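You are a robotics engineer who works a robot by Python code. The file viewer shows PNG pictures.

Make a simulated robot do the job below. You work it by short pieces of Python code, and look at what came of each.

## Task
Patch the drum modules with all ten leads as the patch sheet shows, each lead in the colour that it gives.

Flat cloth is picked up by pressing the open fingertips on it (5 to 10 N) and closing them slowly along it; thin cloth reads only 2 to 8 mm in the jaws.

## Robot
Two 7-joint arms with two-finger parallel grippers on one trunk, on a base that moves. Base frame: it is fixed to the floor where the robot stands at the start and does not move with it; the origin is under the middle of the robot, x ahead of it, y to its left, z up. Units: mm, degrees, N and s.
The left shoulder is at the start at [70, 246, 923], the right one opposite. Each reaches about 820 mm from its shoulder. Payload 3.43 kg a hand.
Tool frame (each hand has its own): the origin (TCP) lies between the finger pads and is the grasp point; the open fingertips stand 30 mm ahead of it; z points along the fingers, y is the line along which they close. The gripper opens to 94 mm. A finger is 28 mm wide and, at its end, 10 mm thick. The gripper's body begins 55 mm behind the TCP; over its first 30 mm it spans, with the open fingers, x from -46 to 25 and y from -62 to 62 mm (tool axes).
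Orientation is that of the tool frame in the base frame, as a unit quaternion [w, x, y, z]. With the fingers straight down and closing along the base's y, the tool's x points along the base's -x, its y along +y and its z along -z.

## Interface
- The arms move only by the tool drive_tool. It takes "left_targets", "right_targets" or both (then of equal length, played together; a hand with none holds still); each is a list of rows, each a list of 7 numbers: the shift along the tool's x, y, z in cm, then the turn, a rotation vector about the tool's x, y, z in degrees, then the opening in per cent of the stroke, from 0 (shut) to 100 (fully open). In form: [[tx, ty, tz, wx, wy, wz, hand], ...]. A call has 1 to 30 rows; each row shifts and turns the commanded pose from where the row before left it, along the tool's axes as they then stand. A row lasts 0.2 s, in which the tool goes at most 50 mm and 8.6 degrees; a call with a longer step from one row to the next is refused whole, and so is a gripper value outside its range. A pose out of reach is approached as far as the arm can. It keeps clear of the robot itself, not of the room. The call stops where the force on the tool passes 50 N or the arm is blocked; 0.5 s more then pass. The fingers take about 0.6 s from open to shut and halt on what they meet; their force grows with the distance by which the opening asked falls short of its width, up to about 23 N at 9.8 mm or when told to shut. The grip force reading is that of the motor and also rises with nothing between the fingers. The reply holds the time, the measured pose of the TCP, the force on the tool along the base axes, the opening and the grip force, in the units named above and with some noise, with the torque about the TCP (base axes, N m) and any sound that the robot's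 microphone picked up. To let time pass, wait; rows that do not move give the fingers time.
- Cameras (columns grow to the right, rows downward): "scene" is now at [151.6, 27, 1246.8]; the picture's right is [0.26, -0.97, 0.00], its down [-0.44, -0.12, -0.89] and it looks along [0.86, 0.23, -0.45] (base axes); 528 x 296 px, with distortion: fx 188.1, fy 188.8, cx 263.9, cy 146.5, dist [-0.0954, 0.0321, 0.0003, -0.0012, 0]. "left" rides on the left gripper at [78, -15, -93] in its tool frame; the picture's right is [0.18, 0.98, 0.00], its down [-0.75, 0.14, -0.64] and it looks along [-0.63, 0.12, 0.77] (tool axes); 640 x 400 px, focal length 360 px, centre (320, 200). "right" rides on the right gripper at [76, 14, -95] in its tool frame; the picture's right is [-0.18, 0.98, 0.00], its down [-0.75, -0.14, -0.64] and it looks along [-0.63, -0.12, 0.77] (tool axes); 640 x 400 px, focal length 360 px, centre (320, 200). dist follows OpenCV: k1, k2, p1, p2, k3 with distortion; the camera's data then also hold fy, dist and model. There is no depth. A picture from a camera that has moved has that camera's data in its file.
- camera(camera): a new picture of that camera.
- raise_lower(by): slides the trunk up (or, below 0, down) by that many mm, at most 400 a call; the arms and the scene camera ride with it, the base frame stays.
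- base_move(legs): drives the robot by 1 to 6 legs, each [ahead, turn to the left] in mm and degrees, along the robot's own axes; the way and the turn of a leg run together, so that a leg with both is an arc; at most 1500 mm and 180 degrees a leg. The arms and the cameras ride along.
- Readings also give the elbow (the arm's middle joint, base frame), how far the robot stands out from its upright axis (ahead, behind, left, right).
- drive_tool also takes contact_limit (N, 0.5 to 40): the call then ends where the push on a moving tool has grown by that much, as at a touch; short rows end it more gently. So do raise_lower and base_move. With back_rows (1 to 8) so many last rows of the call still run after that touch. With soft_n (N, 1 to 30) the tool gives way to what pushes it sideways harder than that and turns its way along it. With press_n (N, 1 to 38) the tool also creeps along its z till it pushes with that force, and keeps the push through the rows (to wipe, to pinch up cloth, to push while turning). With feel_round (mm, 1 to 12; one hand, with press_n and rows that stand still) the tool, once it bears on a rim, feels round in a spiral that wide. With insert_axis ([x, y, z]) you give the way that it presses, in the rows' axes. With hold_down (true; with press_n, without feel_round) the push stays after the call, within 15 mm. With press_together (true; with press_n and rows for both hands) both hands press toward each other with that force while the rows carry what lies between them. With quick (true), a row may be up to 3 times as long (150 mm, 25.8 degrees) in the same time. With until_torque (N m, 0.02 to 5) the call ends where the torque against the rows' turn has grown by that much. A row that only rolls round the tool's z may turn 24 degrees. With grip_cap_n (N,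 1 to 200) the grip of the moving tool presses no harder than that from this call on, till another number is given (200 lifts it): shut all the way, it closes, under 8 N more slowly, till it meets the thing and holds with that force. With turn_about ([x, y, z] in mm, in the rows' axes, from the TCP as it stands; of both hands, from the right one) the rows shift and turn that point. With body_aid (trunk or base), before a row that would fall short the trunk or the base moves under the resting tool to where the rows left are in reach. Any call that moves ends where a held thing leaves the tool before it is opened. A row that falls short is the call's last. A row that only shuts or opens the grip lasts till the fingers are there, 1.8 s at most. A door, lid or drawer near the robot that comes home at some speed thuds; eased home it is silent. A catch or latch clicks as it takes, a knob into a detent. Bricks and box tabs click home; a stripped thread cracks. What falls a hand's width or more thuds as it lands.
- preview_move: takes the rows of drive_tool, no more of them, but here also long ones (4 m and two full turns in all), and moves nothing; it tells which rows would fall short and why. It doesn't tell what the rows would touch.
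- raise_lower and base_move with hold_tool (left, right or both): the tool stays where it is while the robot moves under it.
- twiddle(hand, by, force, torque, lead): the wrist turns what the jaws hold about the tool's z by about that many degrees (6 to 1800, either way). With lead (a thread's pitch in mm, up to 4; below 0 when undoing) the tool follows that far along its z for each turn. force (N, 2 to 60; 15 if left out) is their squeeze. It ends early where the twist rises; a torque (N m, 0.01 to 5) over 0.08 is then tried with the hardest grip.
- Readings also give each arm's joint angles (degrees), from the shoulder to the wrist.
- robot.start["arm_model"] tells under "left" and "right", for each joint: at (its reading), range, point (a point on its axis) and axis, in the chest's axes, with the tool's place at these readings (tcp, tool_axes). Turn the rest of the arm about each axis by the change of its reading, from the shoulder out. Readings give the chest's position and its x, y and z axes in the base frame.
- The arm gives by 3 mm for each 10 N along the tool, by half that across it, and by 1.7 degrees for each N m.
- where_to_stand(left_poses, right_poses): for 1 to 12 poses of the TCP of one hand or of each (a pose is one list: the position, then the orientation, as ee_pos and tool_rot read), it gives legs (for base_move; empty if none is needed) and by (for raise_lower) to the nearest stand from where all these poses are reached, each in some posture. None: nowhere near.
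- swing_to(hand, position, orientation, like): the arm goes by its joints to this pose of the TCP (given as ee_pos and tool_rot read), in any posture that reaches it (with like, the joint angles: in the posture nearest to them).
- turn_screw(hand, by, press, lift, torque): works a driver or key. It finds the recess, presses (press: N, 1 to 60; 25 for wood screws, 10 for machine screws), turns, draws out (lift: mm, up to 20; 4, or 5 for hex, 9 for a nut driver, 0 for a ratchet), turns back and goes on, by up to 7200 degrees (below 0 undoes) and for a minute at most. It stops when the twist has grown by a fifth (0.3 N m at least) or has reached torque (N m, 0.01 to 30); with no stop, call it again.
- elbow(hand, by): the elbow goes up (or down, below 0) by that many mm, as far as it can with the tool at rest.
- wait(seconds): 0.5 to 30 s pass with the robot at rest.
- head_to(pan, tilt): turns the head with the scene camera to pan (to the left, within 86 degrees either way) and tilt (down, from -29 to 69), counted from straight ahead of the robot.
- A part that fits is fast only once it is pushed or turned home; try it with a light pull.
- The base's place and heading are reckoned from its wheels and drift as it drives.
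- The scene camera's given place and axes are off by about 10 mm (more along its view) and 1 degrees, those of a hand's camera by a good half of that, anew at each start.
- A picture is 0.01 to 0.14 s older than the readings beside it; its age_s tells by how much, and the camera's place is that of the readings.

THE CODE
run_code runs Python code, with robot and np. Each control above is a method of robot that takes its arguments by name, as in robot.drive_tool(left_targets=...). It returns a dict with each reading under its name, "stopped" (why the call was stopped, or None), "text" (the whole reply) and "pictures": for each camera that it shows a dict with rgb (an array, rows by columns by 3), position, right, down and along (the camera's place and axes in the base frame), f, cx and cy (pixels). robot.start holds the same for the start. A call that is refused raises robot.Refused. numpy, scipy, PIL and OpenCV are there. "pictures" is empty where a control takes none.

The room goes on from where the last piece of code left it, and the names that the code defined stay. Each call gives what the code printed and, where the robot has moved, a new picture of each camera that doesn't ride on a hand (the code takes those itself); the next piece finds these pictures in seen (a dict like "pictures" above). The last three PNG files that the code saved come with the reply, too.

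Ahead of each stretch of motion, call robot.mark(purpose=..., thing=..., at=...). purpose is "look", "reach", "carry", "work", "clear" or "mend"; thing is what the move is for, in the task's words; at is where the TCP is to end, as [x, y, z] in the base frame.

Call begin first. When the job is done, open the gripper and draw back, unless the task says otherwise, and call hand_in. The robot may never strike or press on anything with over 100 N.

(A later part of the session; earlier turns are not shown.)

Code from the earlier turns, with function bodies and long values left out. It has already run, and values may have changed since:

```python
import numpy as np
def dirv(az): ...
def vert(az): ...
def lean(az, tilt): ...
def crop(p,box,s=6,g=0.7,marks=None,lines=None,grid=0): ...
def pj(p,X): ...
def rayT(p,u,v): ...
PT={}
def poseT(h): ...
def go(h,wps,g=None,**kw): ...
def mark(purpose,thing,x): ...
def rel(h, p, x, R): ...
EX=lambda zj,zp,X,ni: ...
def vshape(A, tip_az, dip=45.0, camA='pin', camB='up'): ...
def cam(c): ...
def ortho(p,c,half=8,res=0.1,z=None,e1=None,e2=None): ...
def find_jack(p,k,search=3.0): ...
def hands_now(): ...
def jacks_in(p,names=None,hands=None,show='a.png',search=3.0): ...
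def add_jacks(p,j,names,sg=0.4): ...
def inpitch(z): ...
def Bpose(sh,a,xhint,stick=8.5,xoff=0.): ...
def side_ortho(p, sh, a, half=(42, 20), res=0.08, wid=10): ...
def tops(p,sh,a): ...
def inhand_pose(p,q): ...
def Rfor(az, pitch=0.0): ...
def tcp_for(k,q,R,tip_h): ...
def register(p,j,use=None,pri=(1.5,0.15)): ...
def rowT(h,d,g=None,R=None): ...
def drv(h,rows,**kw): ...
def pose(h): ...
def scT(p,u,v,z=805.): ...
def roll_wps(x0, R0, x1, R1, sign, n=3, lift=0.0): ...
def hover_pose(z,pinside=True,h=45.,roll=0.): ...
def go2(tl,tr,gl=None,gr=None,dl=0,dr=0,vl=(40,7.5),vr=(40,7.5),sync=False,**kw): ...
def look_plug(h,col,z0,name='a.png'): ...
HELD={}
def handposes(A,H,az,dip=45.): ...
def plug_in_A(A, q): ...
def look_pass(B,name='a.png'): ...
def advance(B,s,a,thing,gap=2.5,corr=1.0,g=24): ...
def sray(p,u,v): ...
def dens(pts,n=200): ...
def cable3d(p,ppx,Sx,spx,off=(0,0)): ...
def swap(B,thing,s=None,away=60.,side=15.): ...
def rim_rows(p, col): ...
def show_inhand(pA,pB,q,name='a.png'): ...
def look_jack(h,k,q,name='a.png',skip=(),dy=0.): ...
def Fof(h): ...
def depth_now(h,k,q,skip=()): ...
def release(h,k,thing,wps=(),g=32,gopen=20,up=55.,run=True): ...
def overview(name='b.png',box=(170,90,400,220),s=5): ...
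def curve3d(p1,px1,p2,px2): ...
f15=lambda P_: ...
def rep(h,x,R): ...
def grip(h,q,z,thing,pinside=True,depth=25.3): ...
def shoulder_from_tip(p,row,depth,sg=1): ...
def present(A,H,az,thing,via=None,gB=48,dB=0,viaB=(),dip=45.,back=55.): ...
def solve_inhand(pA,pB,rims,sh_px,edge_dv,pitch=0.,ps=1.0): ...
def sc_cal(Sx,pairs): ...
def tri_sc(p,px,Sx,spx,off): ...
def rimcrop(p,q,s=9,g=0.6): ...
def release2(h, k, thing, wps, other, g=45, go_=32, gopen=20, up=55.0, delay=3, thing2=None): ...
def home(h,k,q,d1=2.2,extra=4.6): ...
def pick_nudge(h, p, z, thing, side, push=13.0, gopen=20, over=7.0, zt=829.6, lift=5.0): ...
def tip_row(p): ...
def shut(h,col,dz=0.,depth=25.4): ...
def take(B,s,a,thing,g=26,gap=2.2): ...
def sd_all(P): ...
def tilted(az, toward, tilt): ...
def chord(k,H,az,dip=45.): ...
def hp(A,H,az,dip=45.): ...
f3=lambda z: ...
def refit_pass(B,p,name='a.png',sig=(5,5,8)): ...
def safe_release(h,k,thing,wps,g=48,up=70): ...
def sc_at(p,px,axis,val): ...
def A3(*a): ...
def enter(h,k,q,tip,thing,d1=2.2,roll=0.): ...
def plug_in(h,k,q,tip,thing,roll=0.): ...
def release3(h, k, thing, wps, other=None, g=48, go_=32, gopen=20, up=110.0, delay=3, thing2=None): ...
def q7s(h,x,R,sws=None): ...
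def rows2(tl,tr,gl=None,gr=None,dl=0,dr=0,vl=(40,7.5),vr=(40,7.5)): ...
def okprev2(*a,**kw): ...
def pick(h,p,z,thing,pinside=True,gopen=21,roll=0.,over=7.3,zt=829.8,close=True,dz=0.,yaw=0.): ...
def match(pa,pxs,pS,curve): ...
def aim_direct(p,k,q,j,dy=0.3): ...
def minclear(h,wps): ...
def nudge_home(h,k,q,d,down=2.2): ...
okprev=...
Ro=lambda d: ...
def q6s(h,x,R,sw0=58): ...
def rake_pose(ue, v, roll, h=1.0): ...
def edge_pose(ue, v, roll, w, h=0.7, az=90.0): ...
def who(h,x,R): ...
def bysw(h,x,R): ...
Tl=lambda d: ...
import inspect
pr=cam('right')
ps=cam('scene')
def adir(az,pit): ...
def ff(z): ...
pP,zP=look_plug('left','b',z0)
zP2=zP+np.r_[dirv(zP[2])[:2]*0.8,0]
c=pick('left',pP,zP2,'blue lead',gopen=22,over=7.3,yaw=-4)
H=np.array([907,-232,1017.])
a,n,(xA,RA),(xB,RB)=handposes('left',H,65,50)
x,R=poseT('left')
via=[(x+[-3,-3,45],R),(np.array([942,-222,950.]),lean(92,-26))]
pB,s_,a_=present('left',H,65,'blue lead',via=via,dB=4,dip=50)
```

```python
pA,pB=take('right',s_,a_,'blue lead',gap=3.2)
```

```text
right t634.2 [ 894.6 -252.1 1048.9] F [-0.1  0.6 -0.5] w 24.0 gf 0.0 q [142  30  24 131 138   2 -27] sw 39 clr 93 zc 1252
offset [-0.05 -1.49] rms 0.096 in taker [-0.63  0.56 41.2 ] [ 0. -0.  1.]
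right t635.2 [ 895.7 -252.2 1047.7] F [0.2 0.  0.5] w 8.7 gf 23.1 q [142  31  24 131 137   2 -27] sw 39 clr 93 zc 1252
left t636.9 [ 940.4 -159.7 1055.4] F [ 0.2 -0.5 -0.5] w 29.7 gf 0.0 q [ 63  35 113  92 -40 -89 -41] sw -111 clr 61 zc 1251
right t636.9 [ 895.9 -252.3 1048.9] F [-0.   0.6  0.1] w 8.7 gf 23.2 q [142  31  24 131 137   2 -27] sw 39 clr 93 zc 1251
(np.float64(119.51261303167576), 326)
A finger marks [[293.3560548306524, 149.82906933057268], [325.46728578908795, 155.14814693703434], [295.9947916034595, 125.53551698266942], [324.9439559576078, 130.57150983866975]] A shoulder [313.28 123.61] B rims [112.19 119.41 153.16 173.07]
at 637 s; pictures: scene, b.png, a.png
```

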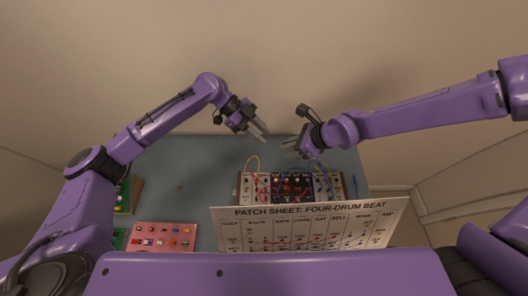

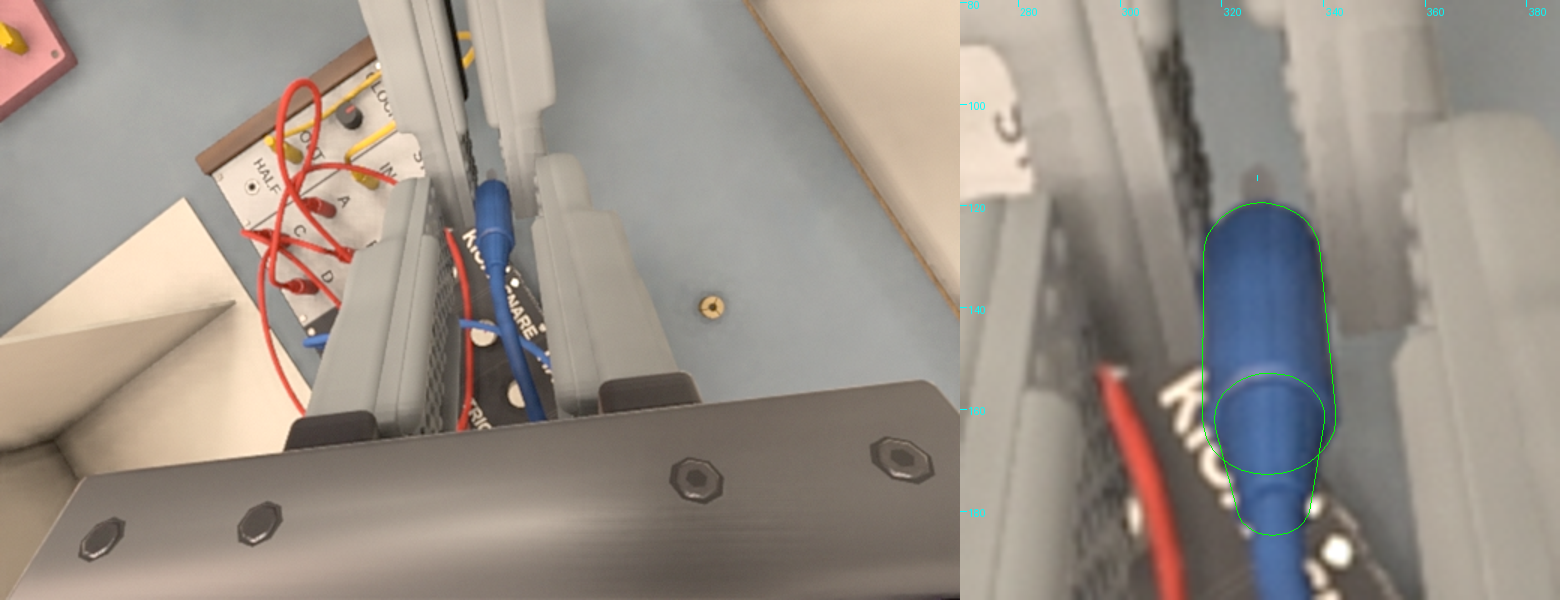

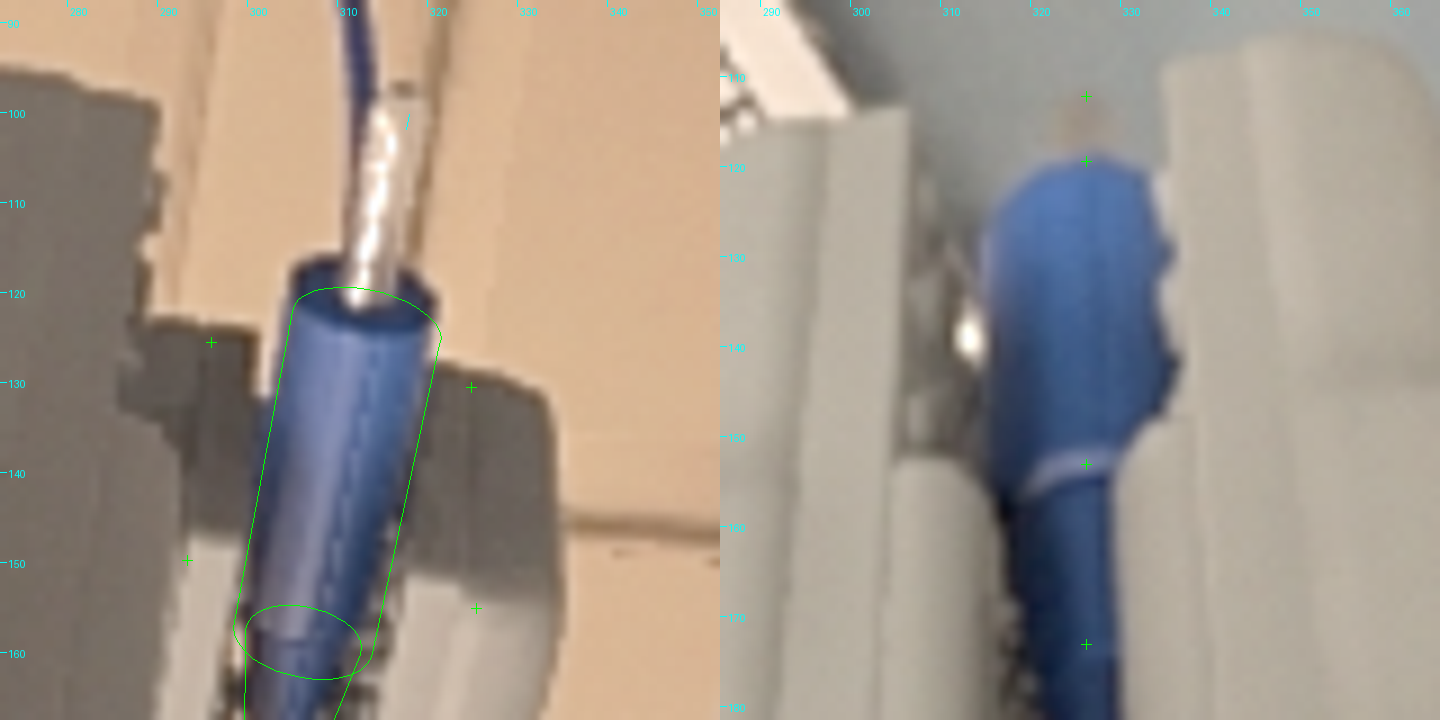

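```python
q=solve_inhand(pA,pB,[111.6,119.0,153.7,173.5],120.0,-2.6)
k='HO';print(PT[k])
for az in (160,170,180,190,200):
    Ri=Rfor(az,q[2]);xh=tcp_for(k,q,Ri,9);print(az,xh.round(1),who('right',xh-[0,0,23],Ri),q7s('right',xh,Ri))
Ri=Rfor(180,q[2]);xh=tcp_for(k,q,Ri,9)
w=[(np.array([893,-268,1060.]),tilted(115,67,20)),(np.array([858,-290,1050.]),tilted(160,150,6)),(np.array([815,-298,1003.]),tilted(175,180,9)),(xh+[3,0,48],tilted(180,180,5)),(xh+[0,0,22],tilted(180,180,2)),(xh,Ri)]
okprev('right',w);print(minclear('right',w))
for x_,R_ in w: print(np.linalg.norm(x_+R_[:,2]*7-(PT['M4']+[0,0,34])).round())
```

```text
in hand [-0.12 41.05  0.73] res [-0.14  0.36 -0.5  -0.03  0.08  0.73]
[ 786.33 -299.34  845.65]
160 [ 785.7 -299.1  909.9] (44.28006324865659, 'sheet', [0.0, 0.0, -190.0, 62.0]) 18:-59(c31 m12) 36:-65(c33 m12) 54:-74(c33 m12) 72:-85(c30 m12)
170 [ 785.7 -299.2  909.9] (44.14447591040849, 'sheet', [0.0, 0.0, -190.0, 62.0]) 18:-69(c31 m11) 36:-75(c33 m11) 54:-84(c33 m11) 72:-95(c30 m11)
180 [ 785.7 -299.3  909.9] (44.08793722844845, 'sheet', [0.0, 0.0, -190.0, 62.0]) 18:-78(c31 m11) 36:-85(c33 m11) 54:-94(c33 m11) 72:-105(c29 m11)
190 [ 785.7 -299.4  909.9] (44.11216510201797, 'sheet', [0.0, 0.0, -190.0, 62.0]) 18:-88(c31 m11) 36:-95(c33 m11) 54:-104(c33 m11) 72:-115(c29 m11)
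200 [ 785.7 -299.6  909.9] (44.216423379438325, 'sheet', [0.0, 0.0, -190.0, 62.0]) 18:-98(c31 m11) 36:-105(c33 m11) 54:-114(c33 m11) 72:-125(c29 m11)
right preview: every row is in reach
(np.float64(25.6), 33, 38)
253.0
217.0
166.0
134.0
122.0
116.0
at 637 s; pictures: scene
```

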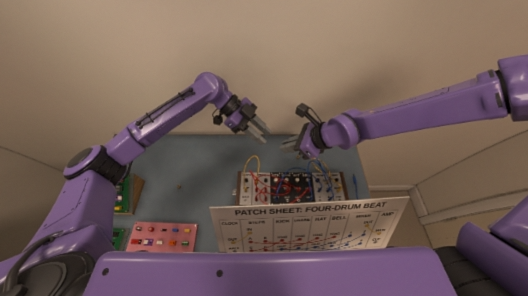

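```python
def xsc(p,pxs,ps,sc):
    sc=np.array(sc,float);n_=len(sc);scd=np.array([np.interp(np.linspace(0,n_-1,20*n_),np.arange(n_),sc[:,i]) for i in (0,1)]).T
    for px in pxs:
        o,d=rayT(p,*px);b_=None
        for u_,v_ in scd:
            a0=scT(ps,u_,v_,800);a1=scT(ps,u_,v_,1000);e=(a1-a0)/np.linalg.norm(a1-a0)
            n=np.cross(d,e);dist=abs((a0-o)@n)/np.linalg.norm(n)
            t=np.linalg.lstsq(np.c_[d,-e],a0-o,rcond=None)[0][0]
            if b_ is None or dist<b_[0]: b_=(dist,o+t*d)
        print(px,round(b_[0],1),b_[1].round())
xsc(pr,[(312,244),(300,242),(290,239),(278,236)],ps,[(307,189),(302,192.5),(297,196.5),(293,200),(290,202),(285,205)])
print(pj(pr,np.array([PT['HO'],PT['SO'],PT['HO']+[0,0,60]])))
crop(pr,(180,120,380,300),5,grid=20).save('a.png')
```

```text
(312, 244) 9.3 [ 816. -337.  884.]
(300, 242) 5.4 [ 811. -329.  901.]
(290, 239) 1.2 [ 808. -322.  914.]
(278, 236) 0.1 [ 802. -314.  922.]
[[274.67 224.93]
 [254.56 192.54]
 [258.89 230.09]]
at 637 s; pictures: a.png
```

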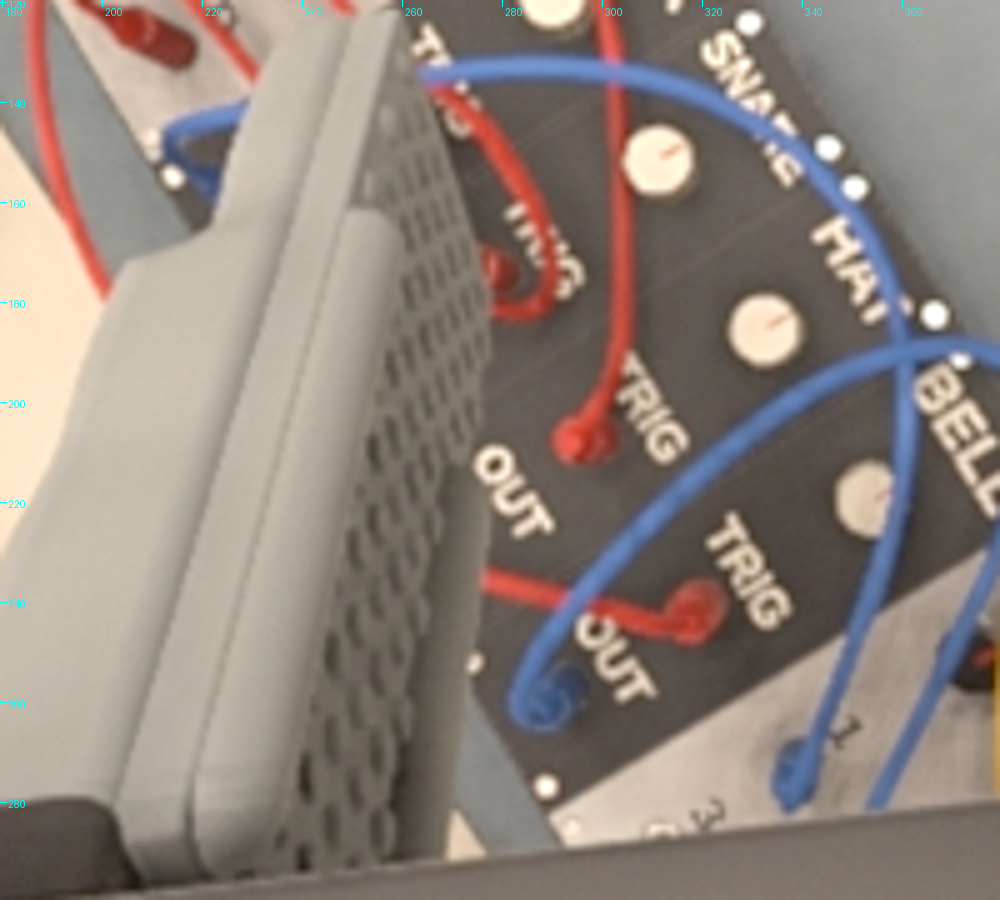

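```python
az=172
Ri=Rfor(az,q[2]);xh=tcp_for(k,q,Ri,9)
w=[(np.array([893,-268,1060.]),tilted(112,67,20)),(np.array([855,-284,1045.]),tilted(155,150,6)),(np.array([818,-289,998.]),tilted(170,180,9)),(np.array([797,-294,966.]),tilted(az,180,7)),(xh+[3,0,34],tilted(az,180,3.5)),(xh+[0,0,15],tilted(az,180,1.5)),(xh,Ri)]
t=okprev('right',w);mc=minclear('right',w);print(mc)
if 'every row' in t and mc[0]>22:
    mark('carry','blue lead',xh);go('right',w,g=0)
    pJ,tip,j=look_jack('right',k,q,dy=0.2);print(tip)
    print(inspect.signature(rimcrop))
```

```text
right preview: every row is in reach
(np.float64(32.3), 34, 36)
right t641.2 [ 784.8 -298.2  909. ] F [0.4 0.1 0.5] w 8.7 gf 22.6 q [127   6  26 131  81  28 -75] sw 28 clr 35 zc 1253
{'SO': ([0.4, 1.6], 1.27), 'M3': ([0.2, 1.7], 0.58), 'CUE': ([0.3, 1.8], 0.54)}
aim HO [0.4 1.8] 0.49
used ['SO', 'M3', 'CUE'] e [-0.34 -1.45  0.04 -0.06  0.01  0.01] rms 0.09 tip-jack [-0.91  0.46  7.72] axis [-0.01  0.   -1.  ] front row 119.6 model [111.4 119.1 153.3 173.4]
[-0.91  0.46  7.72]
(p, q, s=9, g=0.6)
at 641 s; pictures: scene, a.png
```

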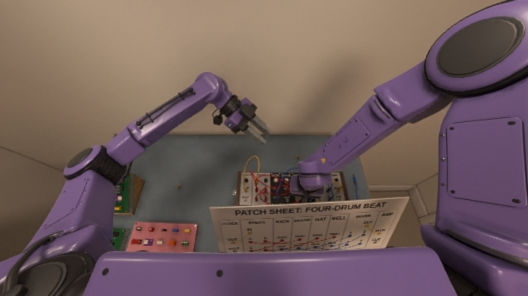

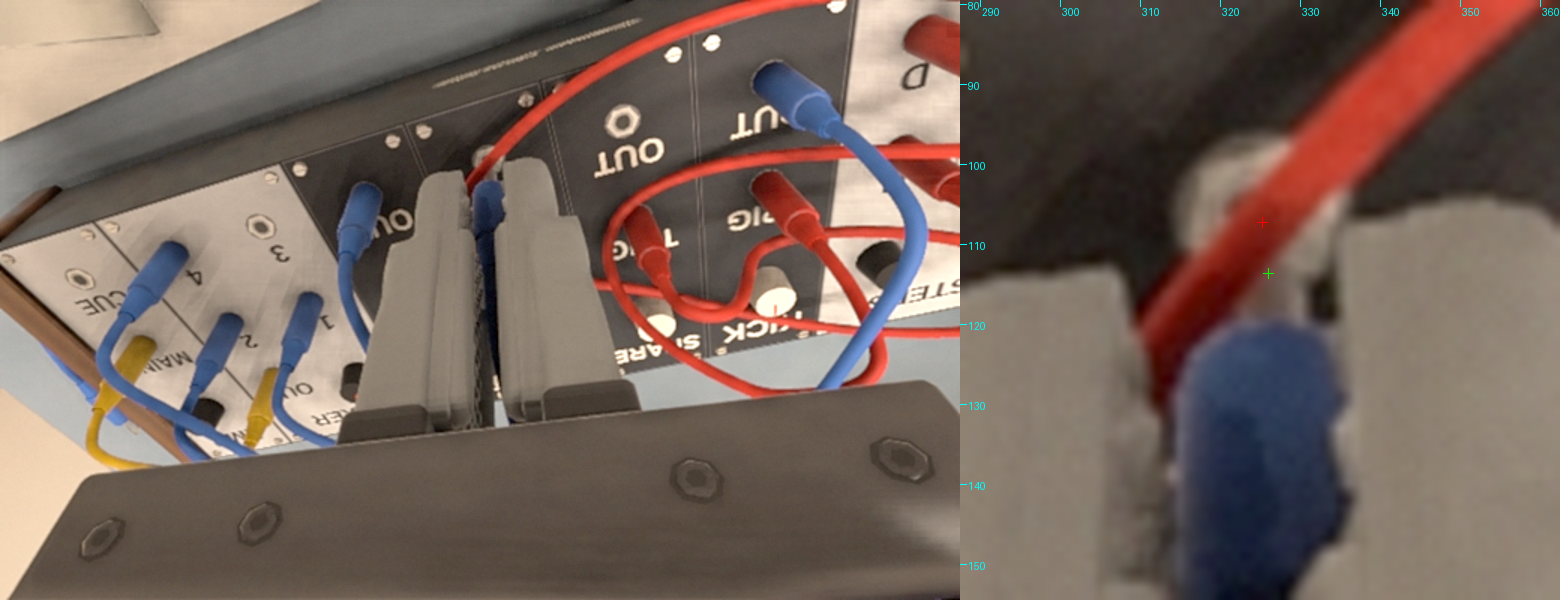

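```python
ok=plug_in('right',k,q,tip,'blue lead')
```

```text
right t642.6 [ 784.4 -299.8  899.5] F [-0.   1.2 -0.4] w 8.7 gf 23.1 q [126   5  25 131  79  26 -72] sw 26 clr 36 zc 1251
  mean F [0.46 0.68 0.87]
  tip-jack [-0.86 -1.81 -0.81] ['SO', 'M3', 'CUE'] front row 120.2
right t644.3 [ 785.7 -298.4  887. ] F [-1.7  4.  12.4] w 8.7 gf 23.3 q [123   4  24 129  75  26 -69] sw 27 clr 40 zc 1254
   >> None ['heard: snap']
  mean F [-1.85  3.42 11.  ]
  tip-jack [ -0.47  -0.14 -14.23] ['SO', 'M3', 'CUE'] front row 123.8
HOME
at 644 s; pictures: scene, c.png
```

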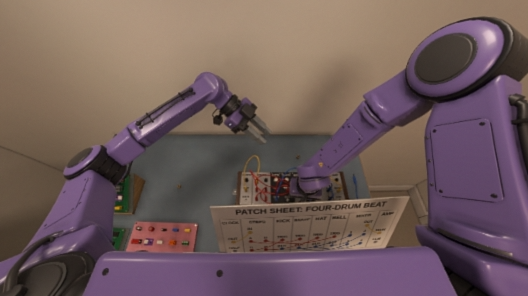

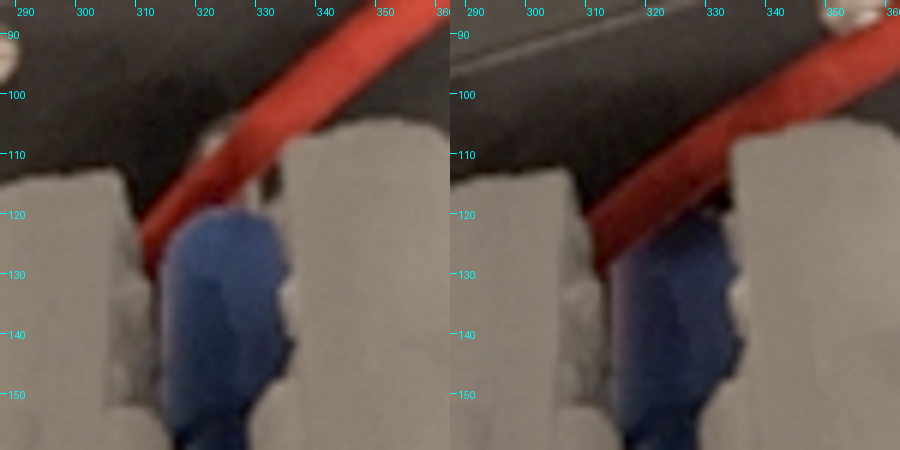

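```python
crop(ps,(335,160,395,230),12,grid=10).save('a.png')
for H in [(945,-10,1175),(960,-80,1175),(965,-120,1175)]:
    a,(xA,RA),(xB,RB)=hp('right',H,262,45)
    print(H,a,xA.round(),xB.round())
    print('  R',who('right',xA,RA),q7s('right',xA,RA))
    print('  L',who('left',xB,RB),q7s('left',xB,RB));print('  Lw',q7s('left',xB-55*a,RB))
print(RA,RB,sep='\n');print(poseT('left'))
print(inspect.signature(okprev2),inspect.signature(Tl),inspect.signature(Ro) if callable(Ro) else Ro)
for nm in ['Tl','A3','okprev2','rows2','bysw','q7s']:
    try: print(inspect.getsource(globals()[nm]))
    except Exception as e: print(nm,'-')
```

```text
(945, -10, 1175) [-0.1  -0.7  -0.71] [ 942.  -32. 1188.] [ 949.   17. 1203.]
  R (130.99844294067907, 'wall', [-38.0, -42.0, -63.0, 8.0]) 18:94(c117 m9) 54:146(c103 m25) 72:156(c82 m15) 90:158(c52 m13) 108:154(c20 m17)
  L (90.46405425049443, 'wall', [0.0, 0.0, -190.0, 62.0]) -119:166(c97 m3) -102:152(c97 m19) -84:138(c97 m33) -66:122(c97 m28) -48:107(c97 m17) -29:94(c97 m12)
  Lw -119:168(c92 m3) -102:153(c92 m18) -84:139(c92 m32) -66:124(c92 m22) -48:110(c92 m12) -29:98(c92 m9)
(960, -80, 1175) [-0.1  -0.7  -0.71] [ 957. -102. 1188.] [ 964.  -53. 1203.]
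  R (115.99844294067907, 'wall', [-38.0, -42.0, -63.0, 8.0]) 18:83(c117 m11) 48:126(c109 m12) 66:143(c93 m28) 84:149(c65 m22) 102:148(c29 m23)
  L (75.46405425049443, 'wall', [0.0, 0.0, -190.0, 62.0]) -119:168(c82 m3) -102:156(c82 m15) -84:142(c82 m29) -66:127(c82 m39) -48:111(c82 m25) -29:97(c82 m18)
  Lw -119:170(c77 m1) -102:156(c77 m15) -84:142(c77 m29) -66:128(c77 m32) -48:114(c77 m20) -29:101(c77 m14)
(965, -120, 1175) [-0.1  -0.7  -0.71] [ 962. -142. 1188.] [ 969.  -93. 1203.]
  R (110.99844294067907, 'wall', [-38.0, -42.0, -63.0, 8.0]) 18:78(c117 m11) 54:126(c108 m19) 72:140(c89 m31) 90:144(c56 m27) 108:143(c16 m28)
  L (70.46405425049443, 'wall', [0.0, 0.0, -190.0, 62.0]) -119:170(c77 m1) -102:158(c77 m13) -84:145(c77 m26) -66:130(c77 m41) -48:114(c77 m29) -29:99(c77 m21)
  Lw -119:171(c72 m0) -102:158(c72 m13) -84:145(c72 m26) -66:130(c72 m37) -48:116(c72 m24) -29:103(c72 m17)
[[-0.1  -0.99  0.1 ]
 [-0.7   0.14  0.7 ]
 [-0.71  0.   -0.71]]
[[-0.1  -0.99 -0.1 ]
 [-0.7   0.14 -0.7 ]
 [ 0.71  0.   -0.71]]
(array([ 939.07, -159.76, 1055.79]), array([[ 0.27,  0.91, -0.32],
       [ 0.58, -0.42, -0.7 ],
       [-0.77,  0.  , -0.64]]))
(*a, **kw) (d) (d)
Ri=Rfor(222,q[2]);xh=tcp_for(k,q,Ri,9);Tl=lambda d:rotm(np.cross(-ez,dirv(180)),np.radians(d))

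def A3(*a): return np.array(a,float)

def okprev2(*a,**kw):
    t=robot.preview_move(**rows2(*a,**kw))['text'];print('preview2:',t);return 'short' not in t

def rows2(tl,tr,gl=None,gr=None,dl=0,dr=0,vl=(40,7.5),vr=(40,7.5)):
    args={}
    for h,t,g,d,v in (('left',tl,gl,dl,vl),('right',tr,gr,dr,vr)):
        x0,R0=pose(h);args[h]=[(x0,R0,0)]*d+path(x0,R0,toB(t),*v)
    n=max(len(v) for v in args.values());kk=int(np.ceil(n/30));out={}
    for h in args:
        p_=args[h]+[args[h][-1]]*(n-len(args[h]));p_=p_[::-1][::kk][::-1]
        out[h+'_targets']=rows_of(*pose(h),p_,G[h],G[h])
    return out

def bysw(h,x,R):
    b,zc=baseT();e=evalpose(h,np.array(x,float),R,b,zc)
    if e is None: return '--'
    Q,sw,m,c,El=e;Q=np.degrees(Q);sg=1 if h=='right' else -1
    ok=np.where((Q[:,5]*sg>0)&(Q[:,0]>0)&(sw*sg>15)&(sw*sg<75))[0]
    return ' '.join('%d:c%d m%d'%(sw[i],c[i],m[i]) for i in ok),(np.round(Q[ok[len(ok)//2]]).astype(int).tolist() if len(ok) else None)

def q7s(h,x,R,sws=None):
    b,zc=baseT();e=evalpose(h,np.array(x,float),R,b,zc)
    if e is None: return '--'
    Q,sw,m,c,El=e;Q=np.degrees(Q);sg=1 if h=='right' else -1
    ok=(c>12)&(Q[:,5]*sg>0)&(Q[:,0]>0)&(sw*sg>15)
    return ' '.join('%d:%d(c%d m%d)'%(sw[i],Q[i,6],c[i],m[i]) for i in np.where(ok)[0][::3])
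at 644 s; pictures: a.png
```

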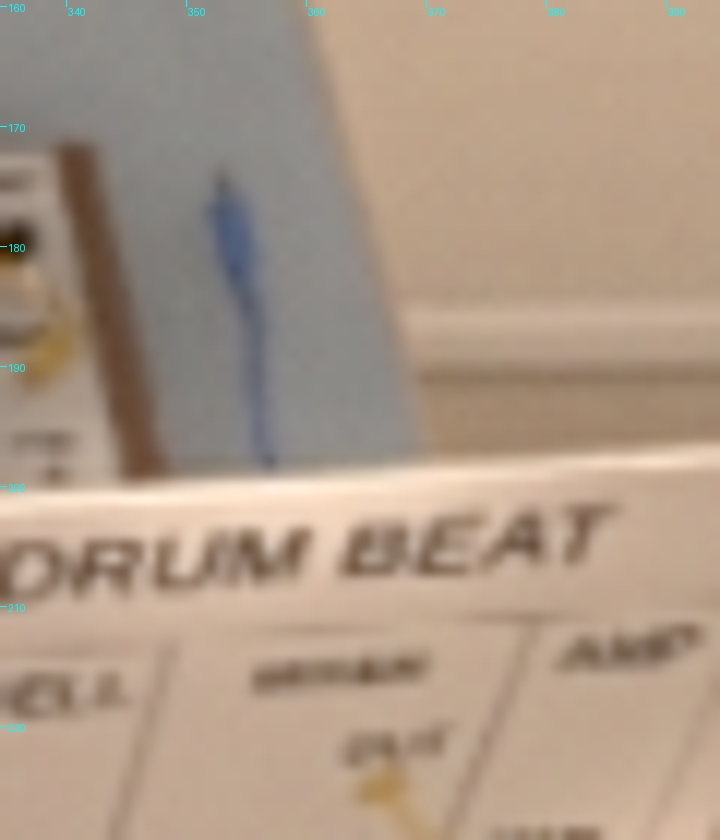

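```python
s0=scT(ps,353.4,176.6);s1=scT(ps,355.2,185);print(s0,s1,np.degrees(np.arctan2(*(s0-s1)[1::-1])))
z0=np.array([s0[0],s0[1],0.])
xh,Rh=hover_pose(z0,h=45);print(xh,who('right',xh-[0,0,45],Rh),q7s('right',xh-[0,0,45],Rh))
x,R=poseT('right')
wR=[(x+[1,0,22],R),(x+[10,0,62],tilted(172,180,5)),(x+[34,-8,118],tilted(165,180,8)),(A3(862,-380,1055),vert(112)),(A3(895,-500,1030),vert(52)),(A3(xh[0]+2,xh[1],945),vert(8)),(xh,Rh)]
H=A3(958,-70,1175);a,(xA,RA),(xB,RB)=hp('right',H,262,45)
xl,Rl=poseT('left');xw=xB-70*a
wL=[(A3(955,-110,1110),lean(100,-25)),(A3(962,-70,1170),vert(160)),(A3(968,-35,1220),tilted(215,262,25)),(xw,RB)]
print(xw,minclear('right',wR),minclear('left',wL))
okprev('right',wR);okprev('left',wL)
for x_,R_ in wL: print(q7s('left',x_,R_))
```

```text
[ 897.29 -550.79  805.  ] [ 860.22 -549.41  805.  ] -2.1243222703250515
[ 903.79 -550.79  875.08] (44.82159368351654, 'case', [-38.0, -42.0, -63.0, 8.0]) 18:15(c80 m41) 36:24(c79 m44) 54:22(c78 m44) 72:16(c78 m44) 90:6(c78 m28)
[ 968.73    6.32 1252.07] (np.float64(34.7), 1, 54) (np.float64(61.5), 0, 56)
right preview: every row is in reach
left preview: every row is in reach
-119:18(c123 m18) -102:11(c123 m35) -84:2(c123 m35) -66:-8(c123 m35) -48:-24(c123 m35) -29:-45(c123 m25)
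-114:112(c103 m6) -96:92(c103 m33) -78:78(c103 m46) -59:65(c103 m42) -42:52(c103 m29) -24:38(c103 m20)
-119:141(c85 m14) -102:126(c85 m37) -84:113(c85 m47) -66:99(c85 m36) -48:85(c85 m23) -29:70(c85 m15)
-119:170(c77 m1) -102:156(c77 m15) -84:142(c77 m29) -66:128(c77 m29) -48:114(c77 m18) -29:102(c77 m13)
at 644 s; pictures: scene
```

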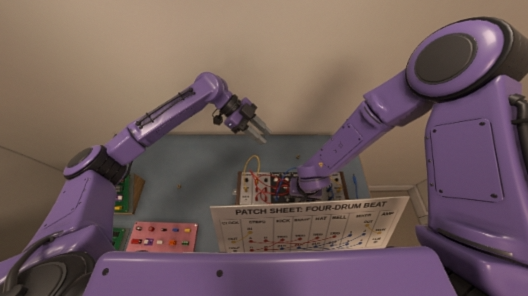

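```python
r=release3('right','HO','blue lead',wR,wL,g=20,go_=48,delay=8,thing2='last blue lead')
pP,zP=look_plug('right','b',z0);print(zP)
crop(cam('scene'),(230,140,350,210),9,grid=10).save('c.png')
```

```text
right preview: every row is in reach
left preview: every row is in reach
right t653.5 [ 904.4 -552.6  875.1] F [-0.4  0.3  1.2] w 18.9 gf 0.1 q [124  27  -4 104 139  23   2] sw 12 clr 95 zc 1252
left t653.5 [ 970.3    6.1 1252. ] F [-0.3  0.7 -0.4] w 44.2 gf 0.1 q [119  57  74  93  -6 -93 143] sw -84 clr 73 zc 1252
plug [ 887.65 -552.09   -3.12] rms 0.162 moved [-9.64 -1.3  -3.12]
[ 887.65 -552.09   -3.12]
at 653 s; pictures: scene, a.png, c.png
```

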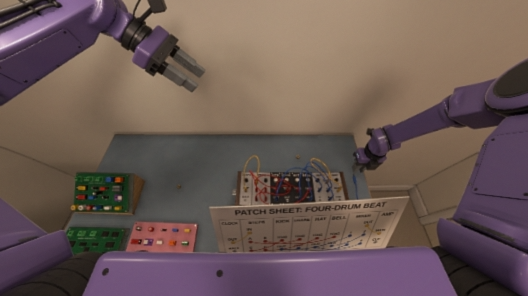

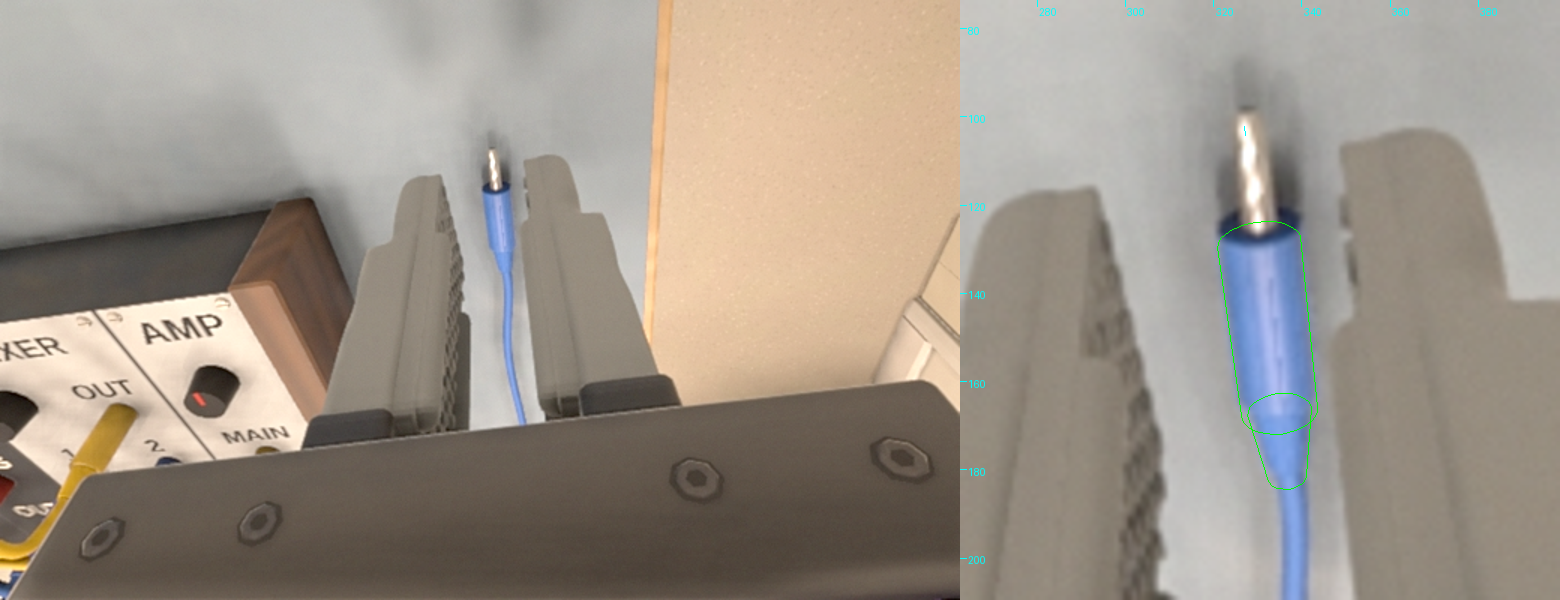

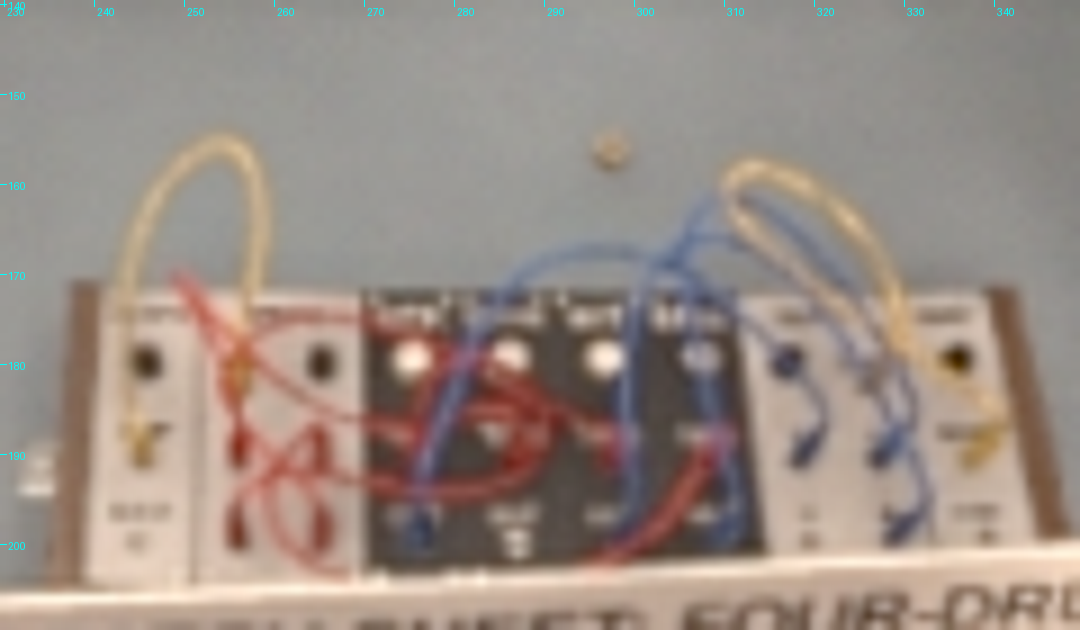

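```python
zP2=zP+np.r_[dirv(zP[2])[:2]*0.8,0]
c=pick('right',pP,zP2,'last blue lead',gopen=19,over=7.5,dz=0.9,close=False)
```

```text
right t654.9 [ 895.6 -552.7  830.5] F [-0.1 -0.9  0.1] w 18.9 gf 0.0 q [116  27  -3 101 140  17   8] sw 10 clr 82 zc 1252
NOT CLOSED
at 655 s; pictures: scene, a.png
```

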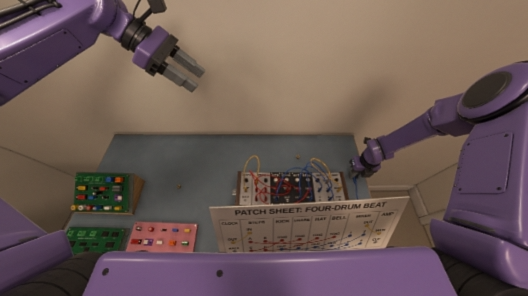

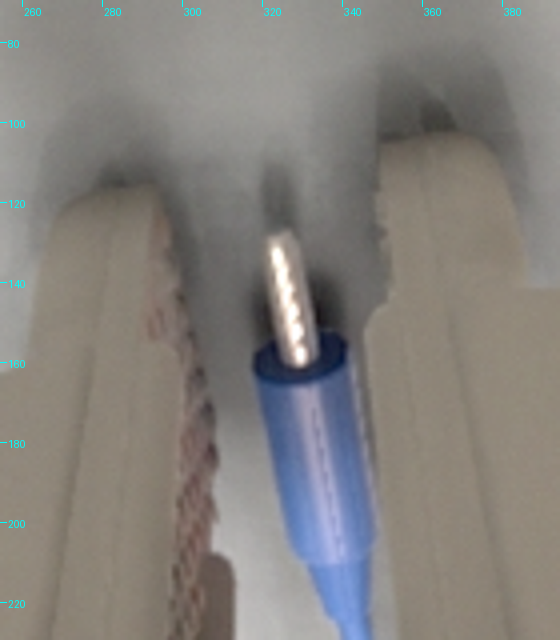

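```python
c=shut('right','b',depth=25.8);print(HELD)
for row in (126,128,130): print(row,shoulder_from_tip(c,row,25.8))
```

```text
right t655.8 [ 895.8 -552.8  830.3] F [-0.2 -0.7  0.1] w 8.8 gf 22.9 q [116  27  -3 101 140  17   8] sw 10 clr 81 zc 1252
{'right': {'s': array([-6.5,  0. , 25.8]), 'sg': 1, 'col': 'b'}}
126 -4.727451680991701
128 -5.557962394717152
130 -6.395118825751304
at 656 s; pictures: scene, c.png
```

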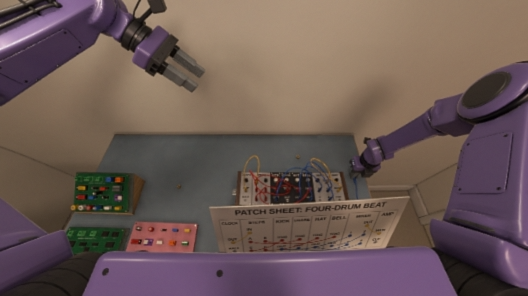

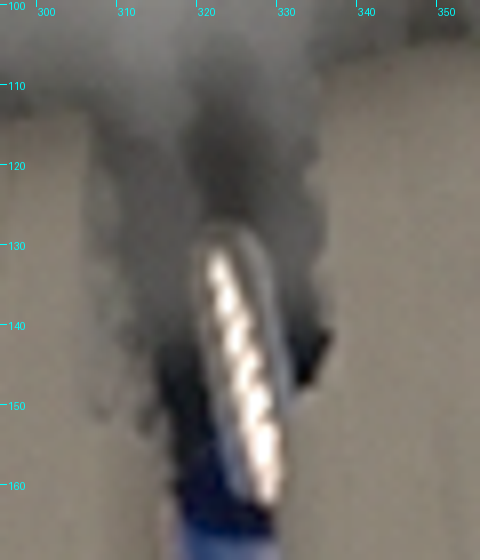

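```python
HELD['right']['s']=np.array([shoulder_from_tip(c,127.4,25.8),0,25.8]);print(HELD)
H=A3(958,-70,1175)
a,n,(xA,RA),(xB,RB)=handposes('right',H,262,45);x,R=poseT('right')
via=[(x+[0,-3,45],R),(A3(910,-585,1020),vert(-3)),(A3(925,-580,1160),vert(-10)),(A3(985,-520,1260),lean(-48,-10)),(A3(1012,-360,1280),lean(-85,-22)),(A3(1005,-205,1262),lean(-96,-36))]
okprev('right',via+[(xA,RA)]);print(minclear('right',via+[(xA,RA)]))
for x_,R_ in via+[(xA,RA)]: print(x_.round(),q7s('right',x_,R_))
okprev('left',[(xB-55*a,RB)]);print(xB-55*a)
```

```text
{'right': {'s': array([-5.31,  0.  , 25.8 ]), 'sg': 1, 'col': 'b'}}
right preview: every row is in reach
(np.float64(39.5), 41, 64)
[ 896. -556.  875.] 18:16(c97 m37) 36:26(c96 m37) 54:24(c95 m37) 72:18(c93 m37) 90:8(c91 m22)
[ 910. -585. 1020.] 18:-9(c116 m18) 36:2(c116 m15) 54:6(c116 m14) 72:3(c115 m22) 90:-3(c105 m33)
[ 925. -580. 1160.] 18:-15(c116 m3) 36:-5(c116 m0) 54:0(c116 m1) 72:0(c116 m8) 90:-6(c111 m38) 108:-22(c92 m7)
[ 985. -520. 1260.] 18:11(c57 m13) 36:19(c57 m14) 54:23(c57 m20) 72:24(c57 m31) 90:18(c57 m20)
[1012. -360. 1280.] 18:62(c46 m5) 36:72(c46 m19) 54:80(c46 m27) 72:85(c46 m40) 90:86(c46 m45) 108:81(c46 m30)
[1005. -205. 1262.] 36:100(c71 m3) 54:113(c71 m26) 72:121(c71 m48) 90:125(c71 m46) 108:123(c46 m31)
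[ 955.  -92. 1189.] 18:85(c116 m10) 48:128(c108 m13) 66:145(c91 m26) 84:151(c63 m20) 102:149(c28 m22)
left preview: every row is in reach
[ 967.25   -4.18 1241.47]
at 656 s; pictures: scene
```

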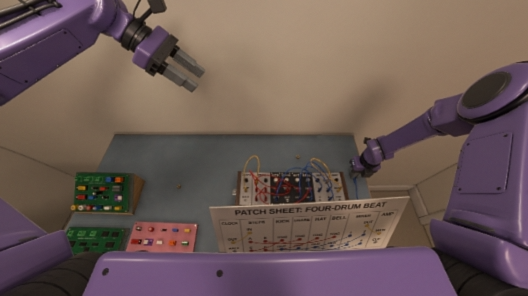

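```python
pB,s_,a_=present('right',H,262,'last blue lead',via=via,dB=34,dip=45);print(s_,a_)
```

```text
right preview: every row is in reach
left preview: every row is in reach
left t664.3 [ 966.3   -3.3 1240.8] F [-0.2  0.5  0.4] w 44.2 gf 0.0 q [118  58  74  95  -8 -90 141] sw -83 clr 77 zc 1252
right t664.3 [ 954.9  -94.3 1191.2] F [-0.3 -0.  -0.8] w 8.8 gf 23.4 q [128  22  59 100 141  37 133] sw 53 clr 106 zc 1252
offset [1.16 0.64] rms 0.085 in taker [ 4.67 -0.11 95.39] [-0.    0.01  1.  ]
[ 956.73  -73.33 1176.83] [-0.1  -0.7  -0.71]
at 666 s; pictures: scene, a.png
```

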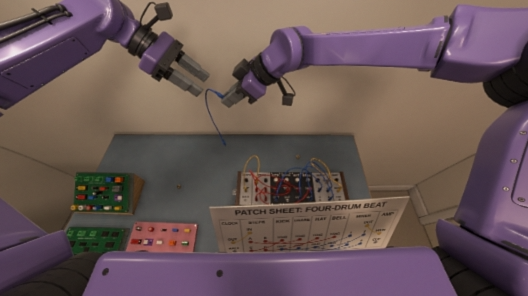

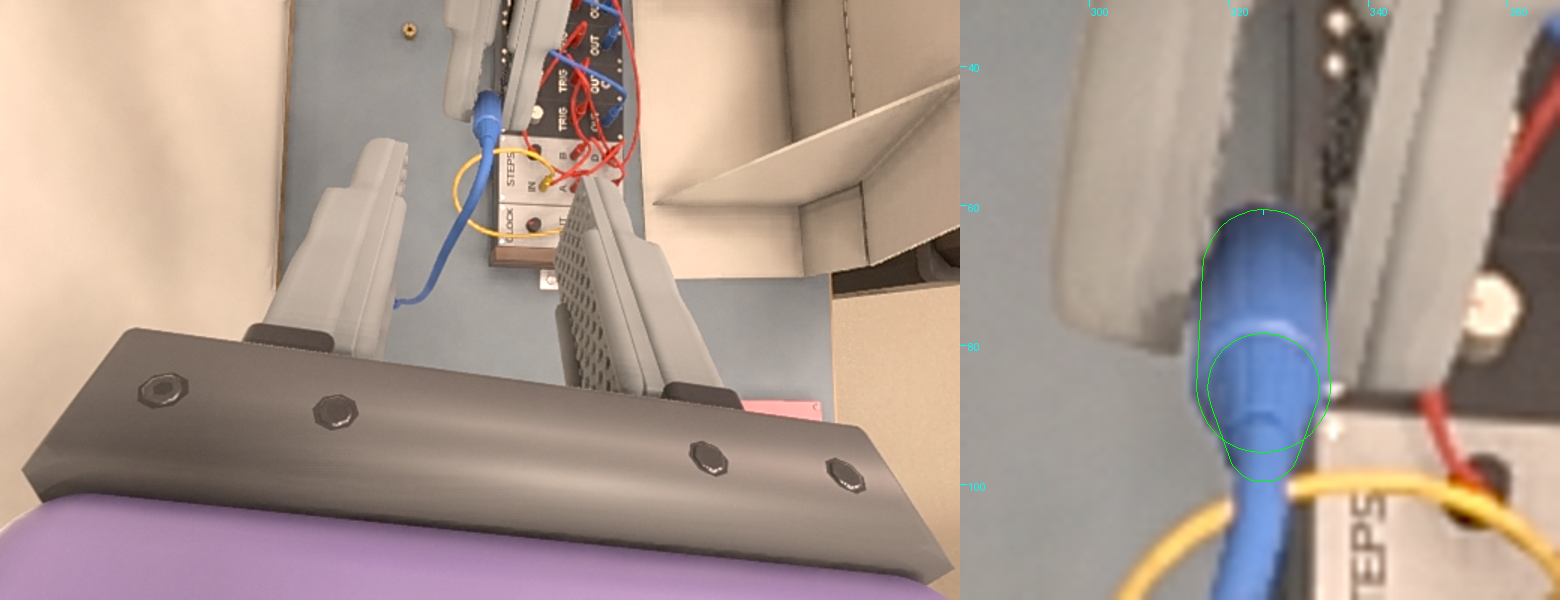

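```python
pA,pB=take('left',s_,a_,'last blue lead',gap=2.2)
```

```text
left t667.4 [ 959.4  -44.9 1206.6] F [-0.2  0.5  0.2] w 24.5 gf 0.0 q [114  55  74 100 -15 -80 140] sw -81 clr 84 zc 1253
offset [0.96 0.08] rms 0.121 in taker [-0.22 -1.39 41.18] [0.01 0.01 1.  ]
left t668.6 [ 961.8  -45.2 1206.2] F [ 1.2 -0.4  0.4] w 9.1 gf 23.0 q [114  55  74 100 -15 -80 140] sw -81 clr 82 zc 1253
right t670.9 [ 947.  -146.2 1223.1] F [ 0.6  0.5 -0.6] w 29.9 gf 0.0 q [133  32  58 105 140  43 130] sw 57 clr 111 zc 1253
left t670.9 [ 961.5  -45.1 1206.2] F [ 0.2 -0.7 -0.2] w 9.1 gf 23.5 q [114  55  74 100 -15 -80 140] sw -81 clr 83 zc 1253
(np.float64(114.16084176185558), 324)
A finger marks [[316.8596141226736, 154.65204429053438], [350.2434366634702, 149.05912866103048], [316.63643004660884, 129.24234113477615], [346.616232183169, 123.98014046712919]] A shoulder [329.29 121.91] B rims [108.85 115.11 145.73 163.75]
at 671 s; pictures: scene, b.png, a.png
```

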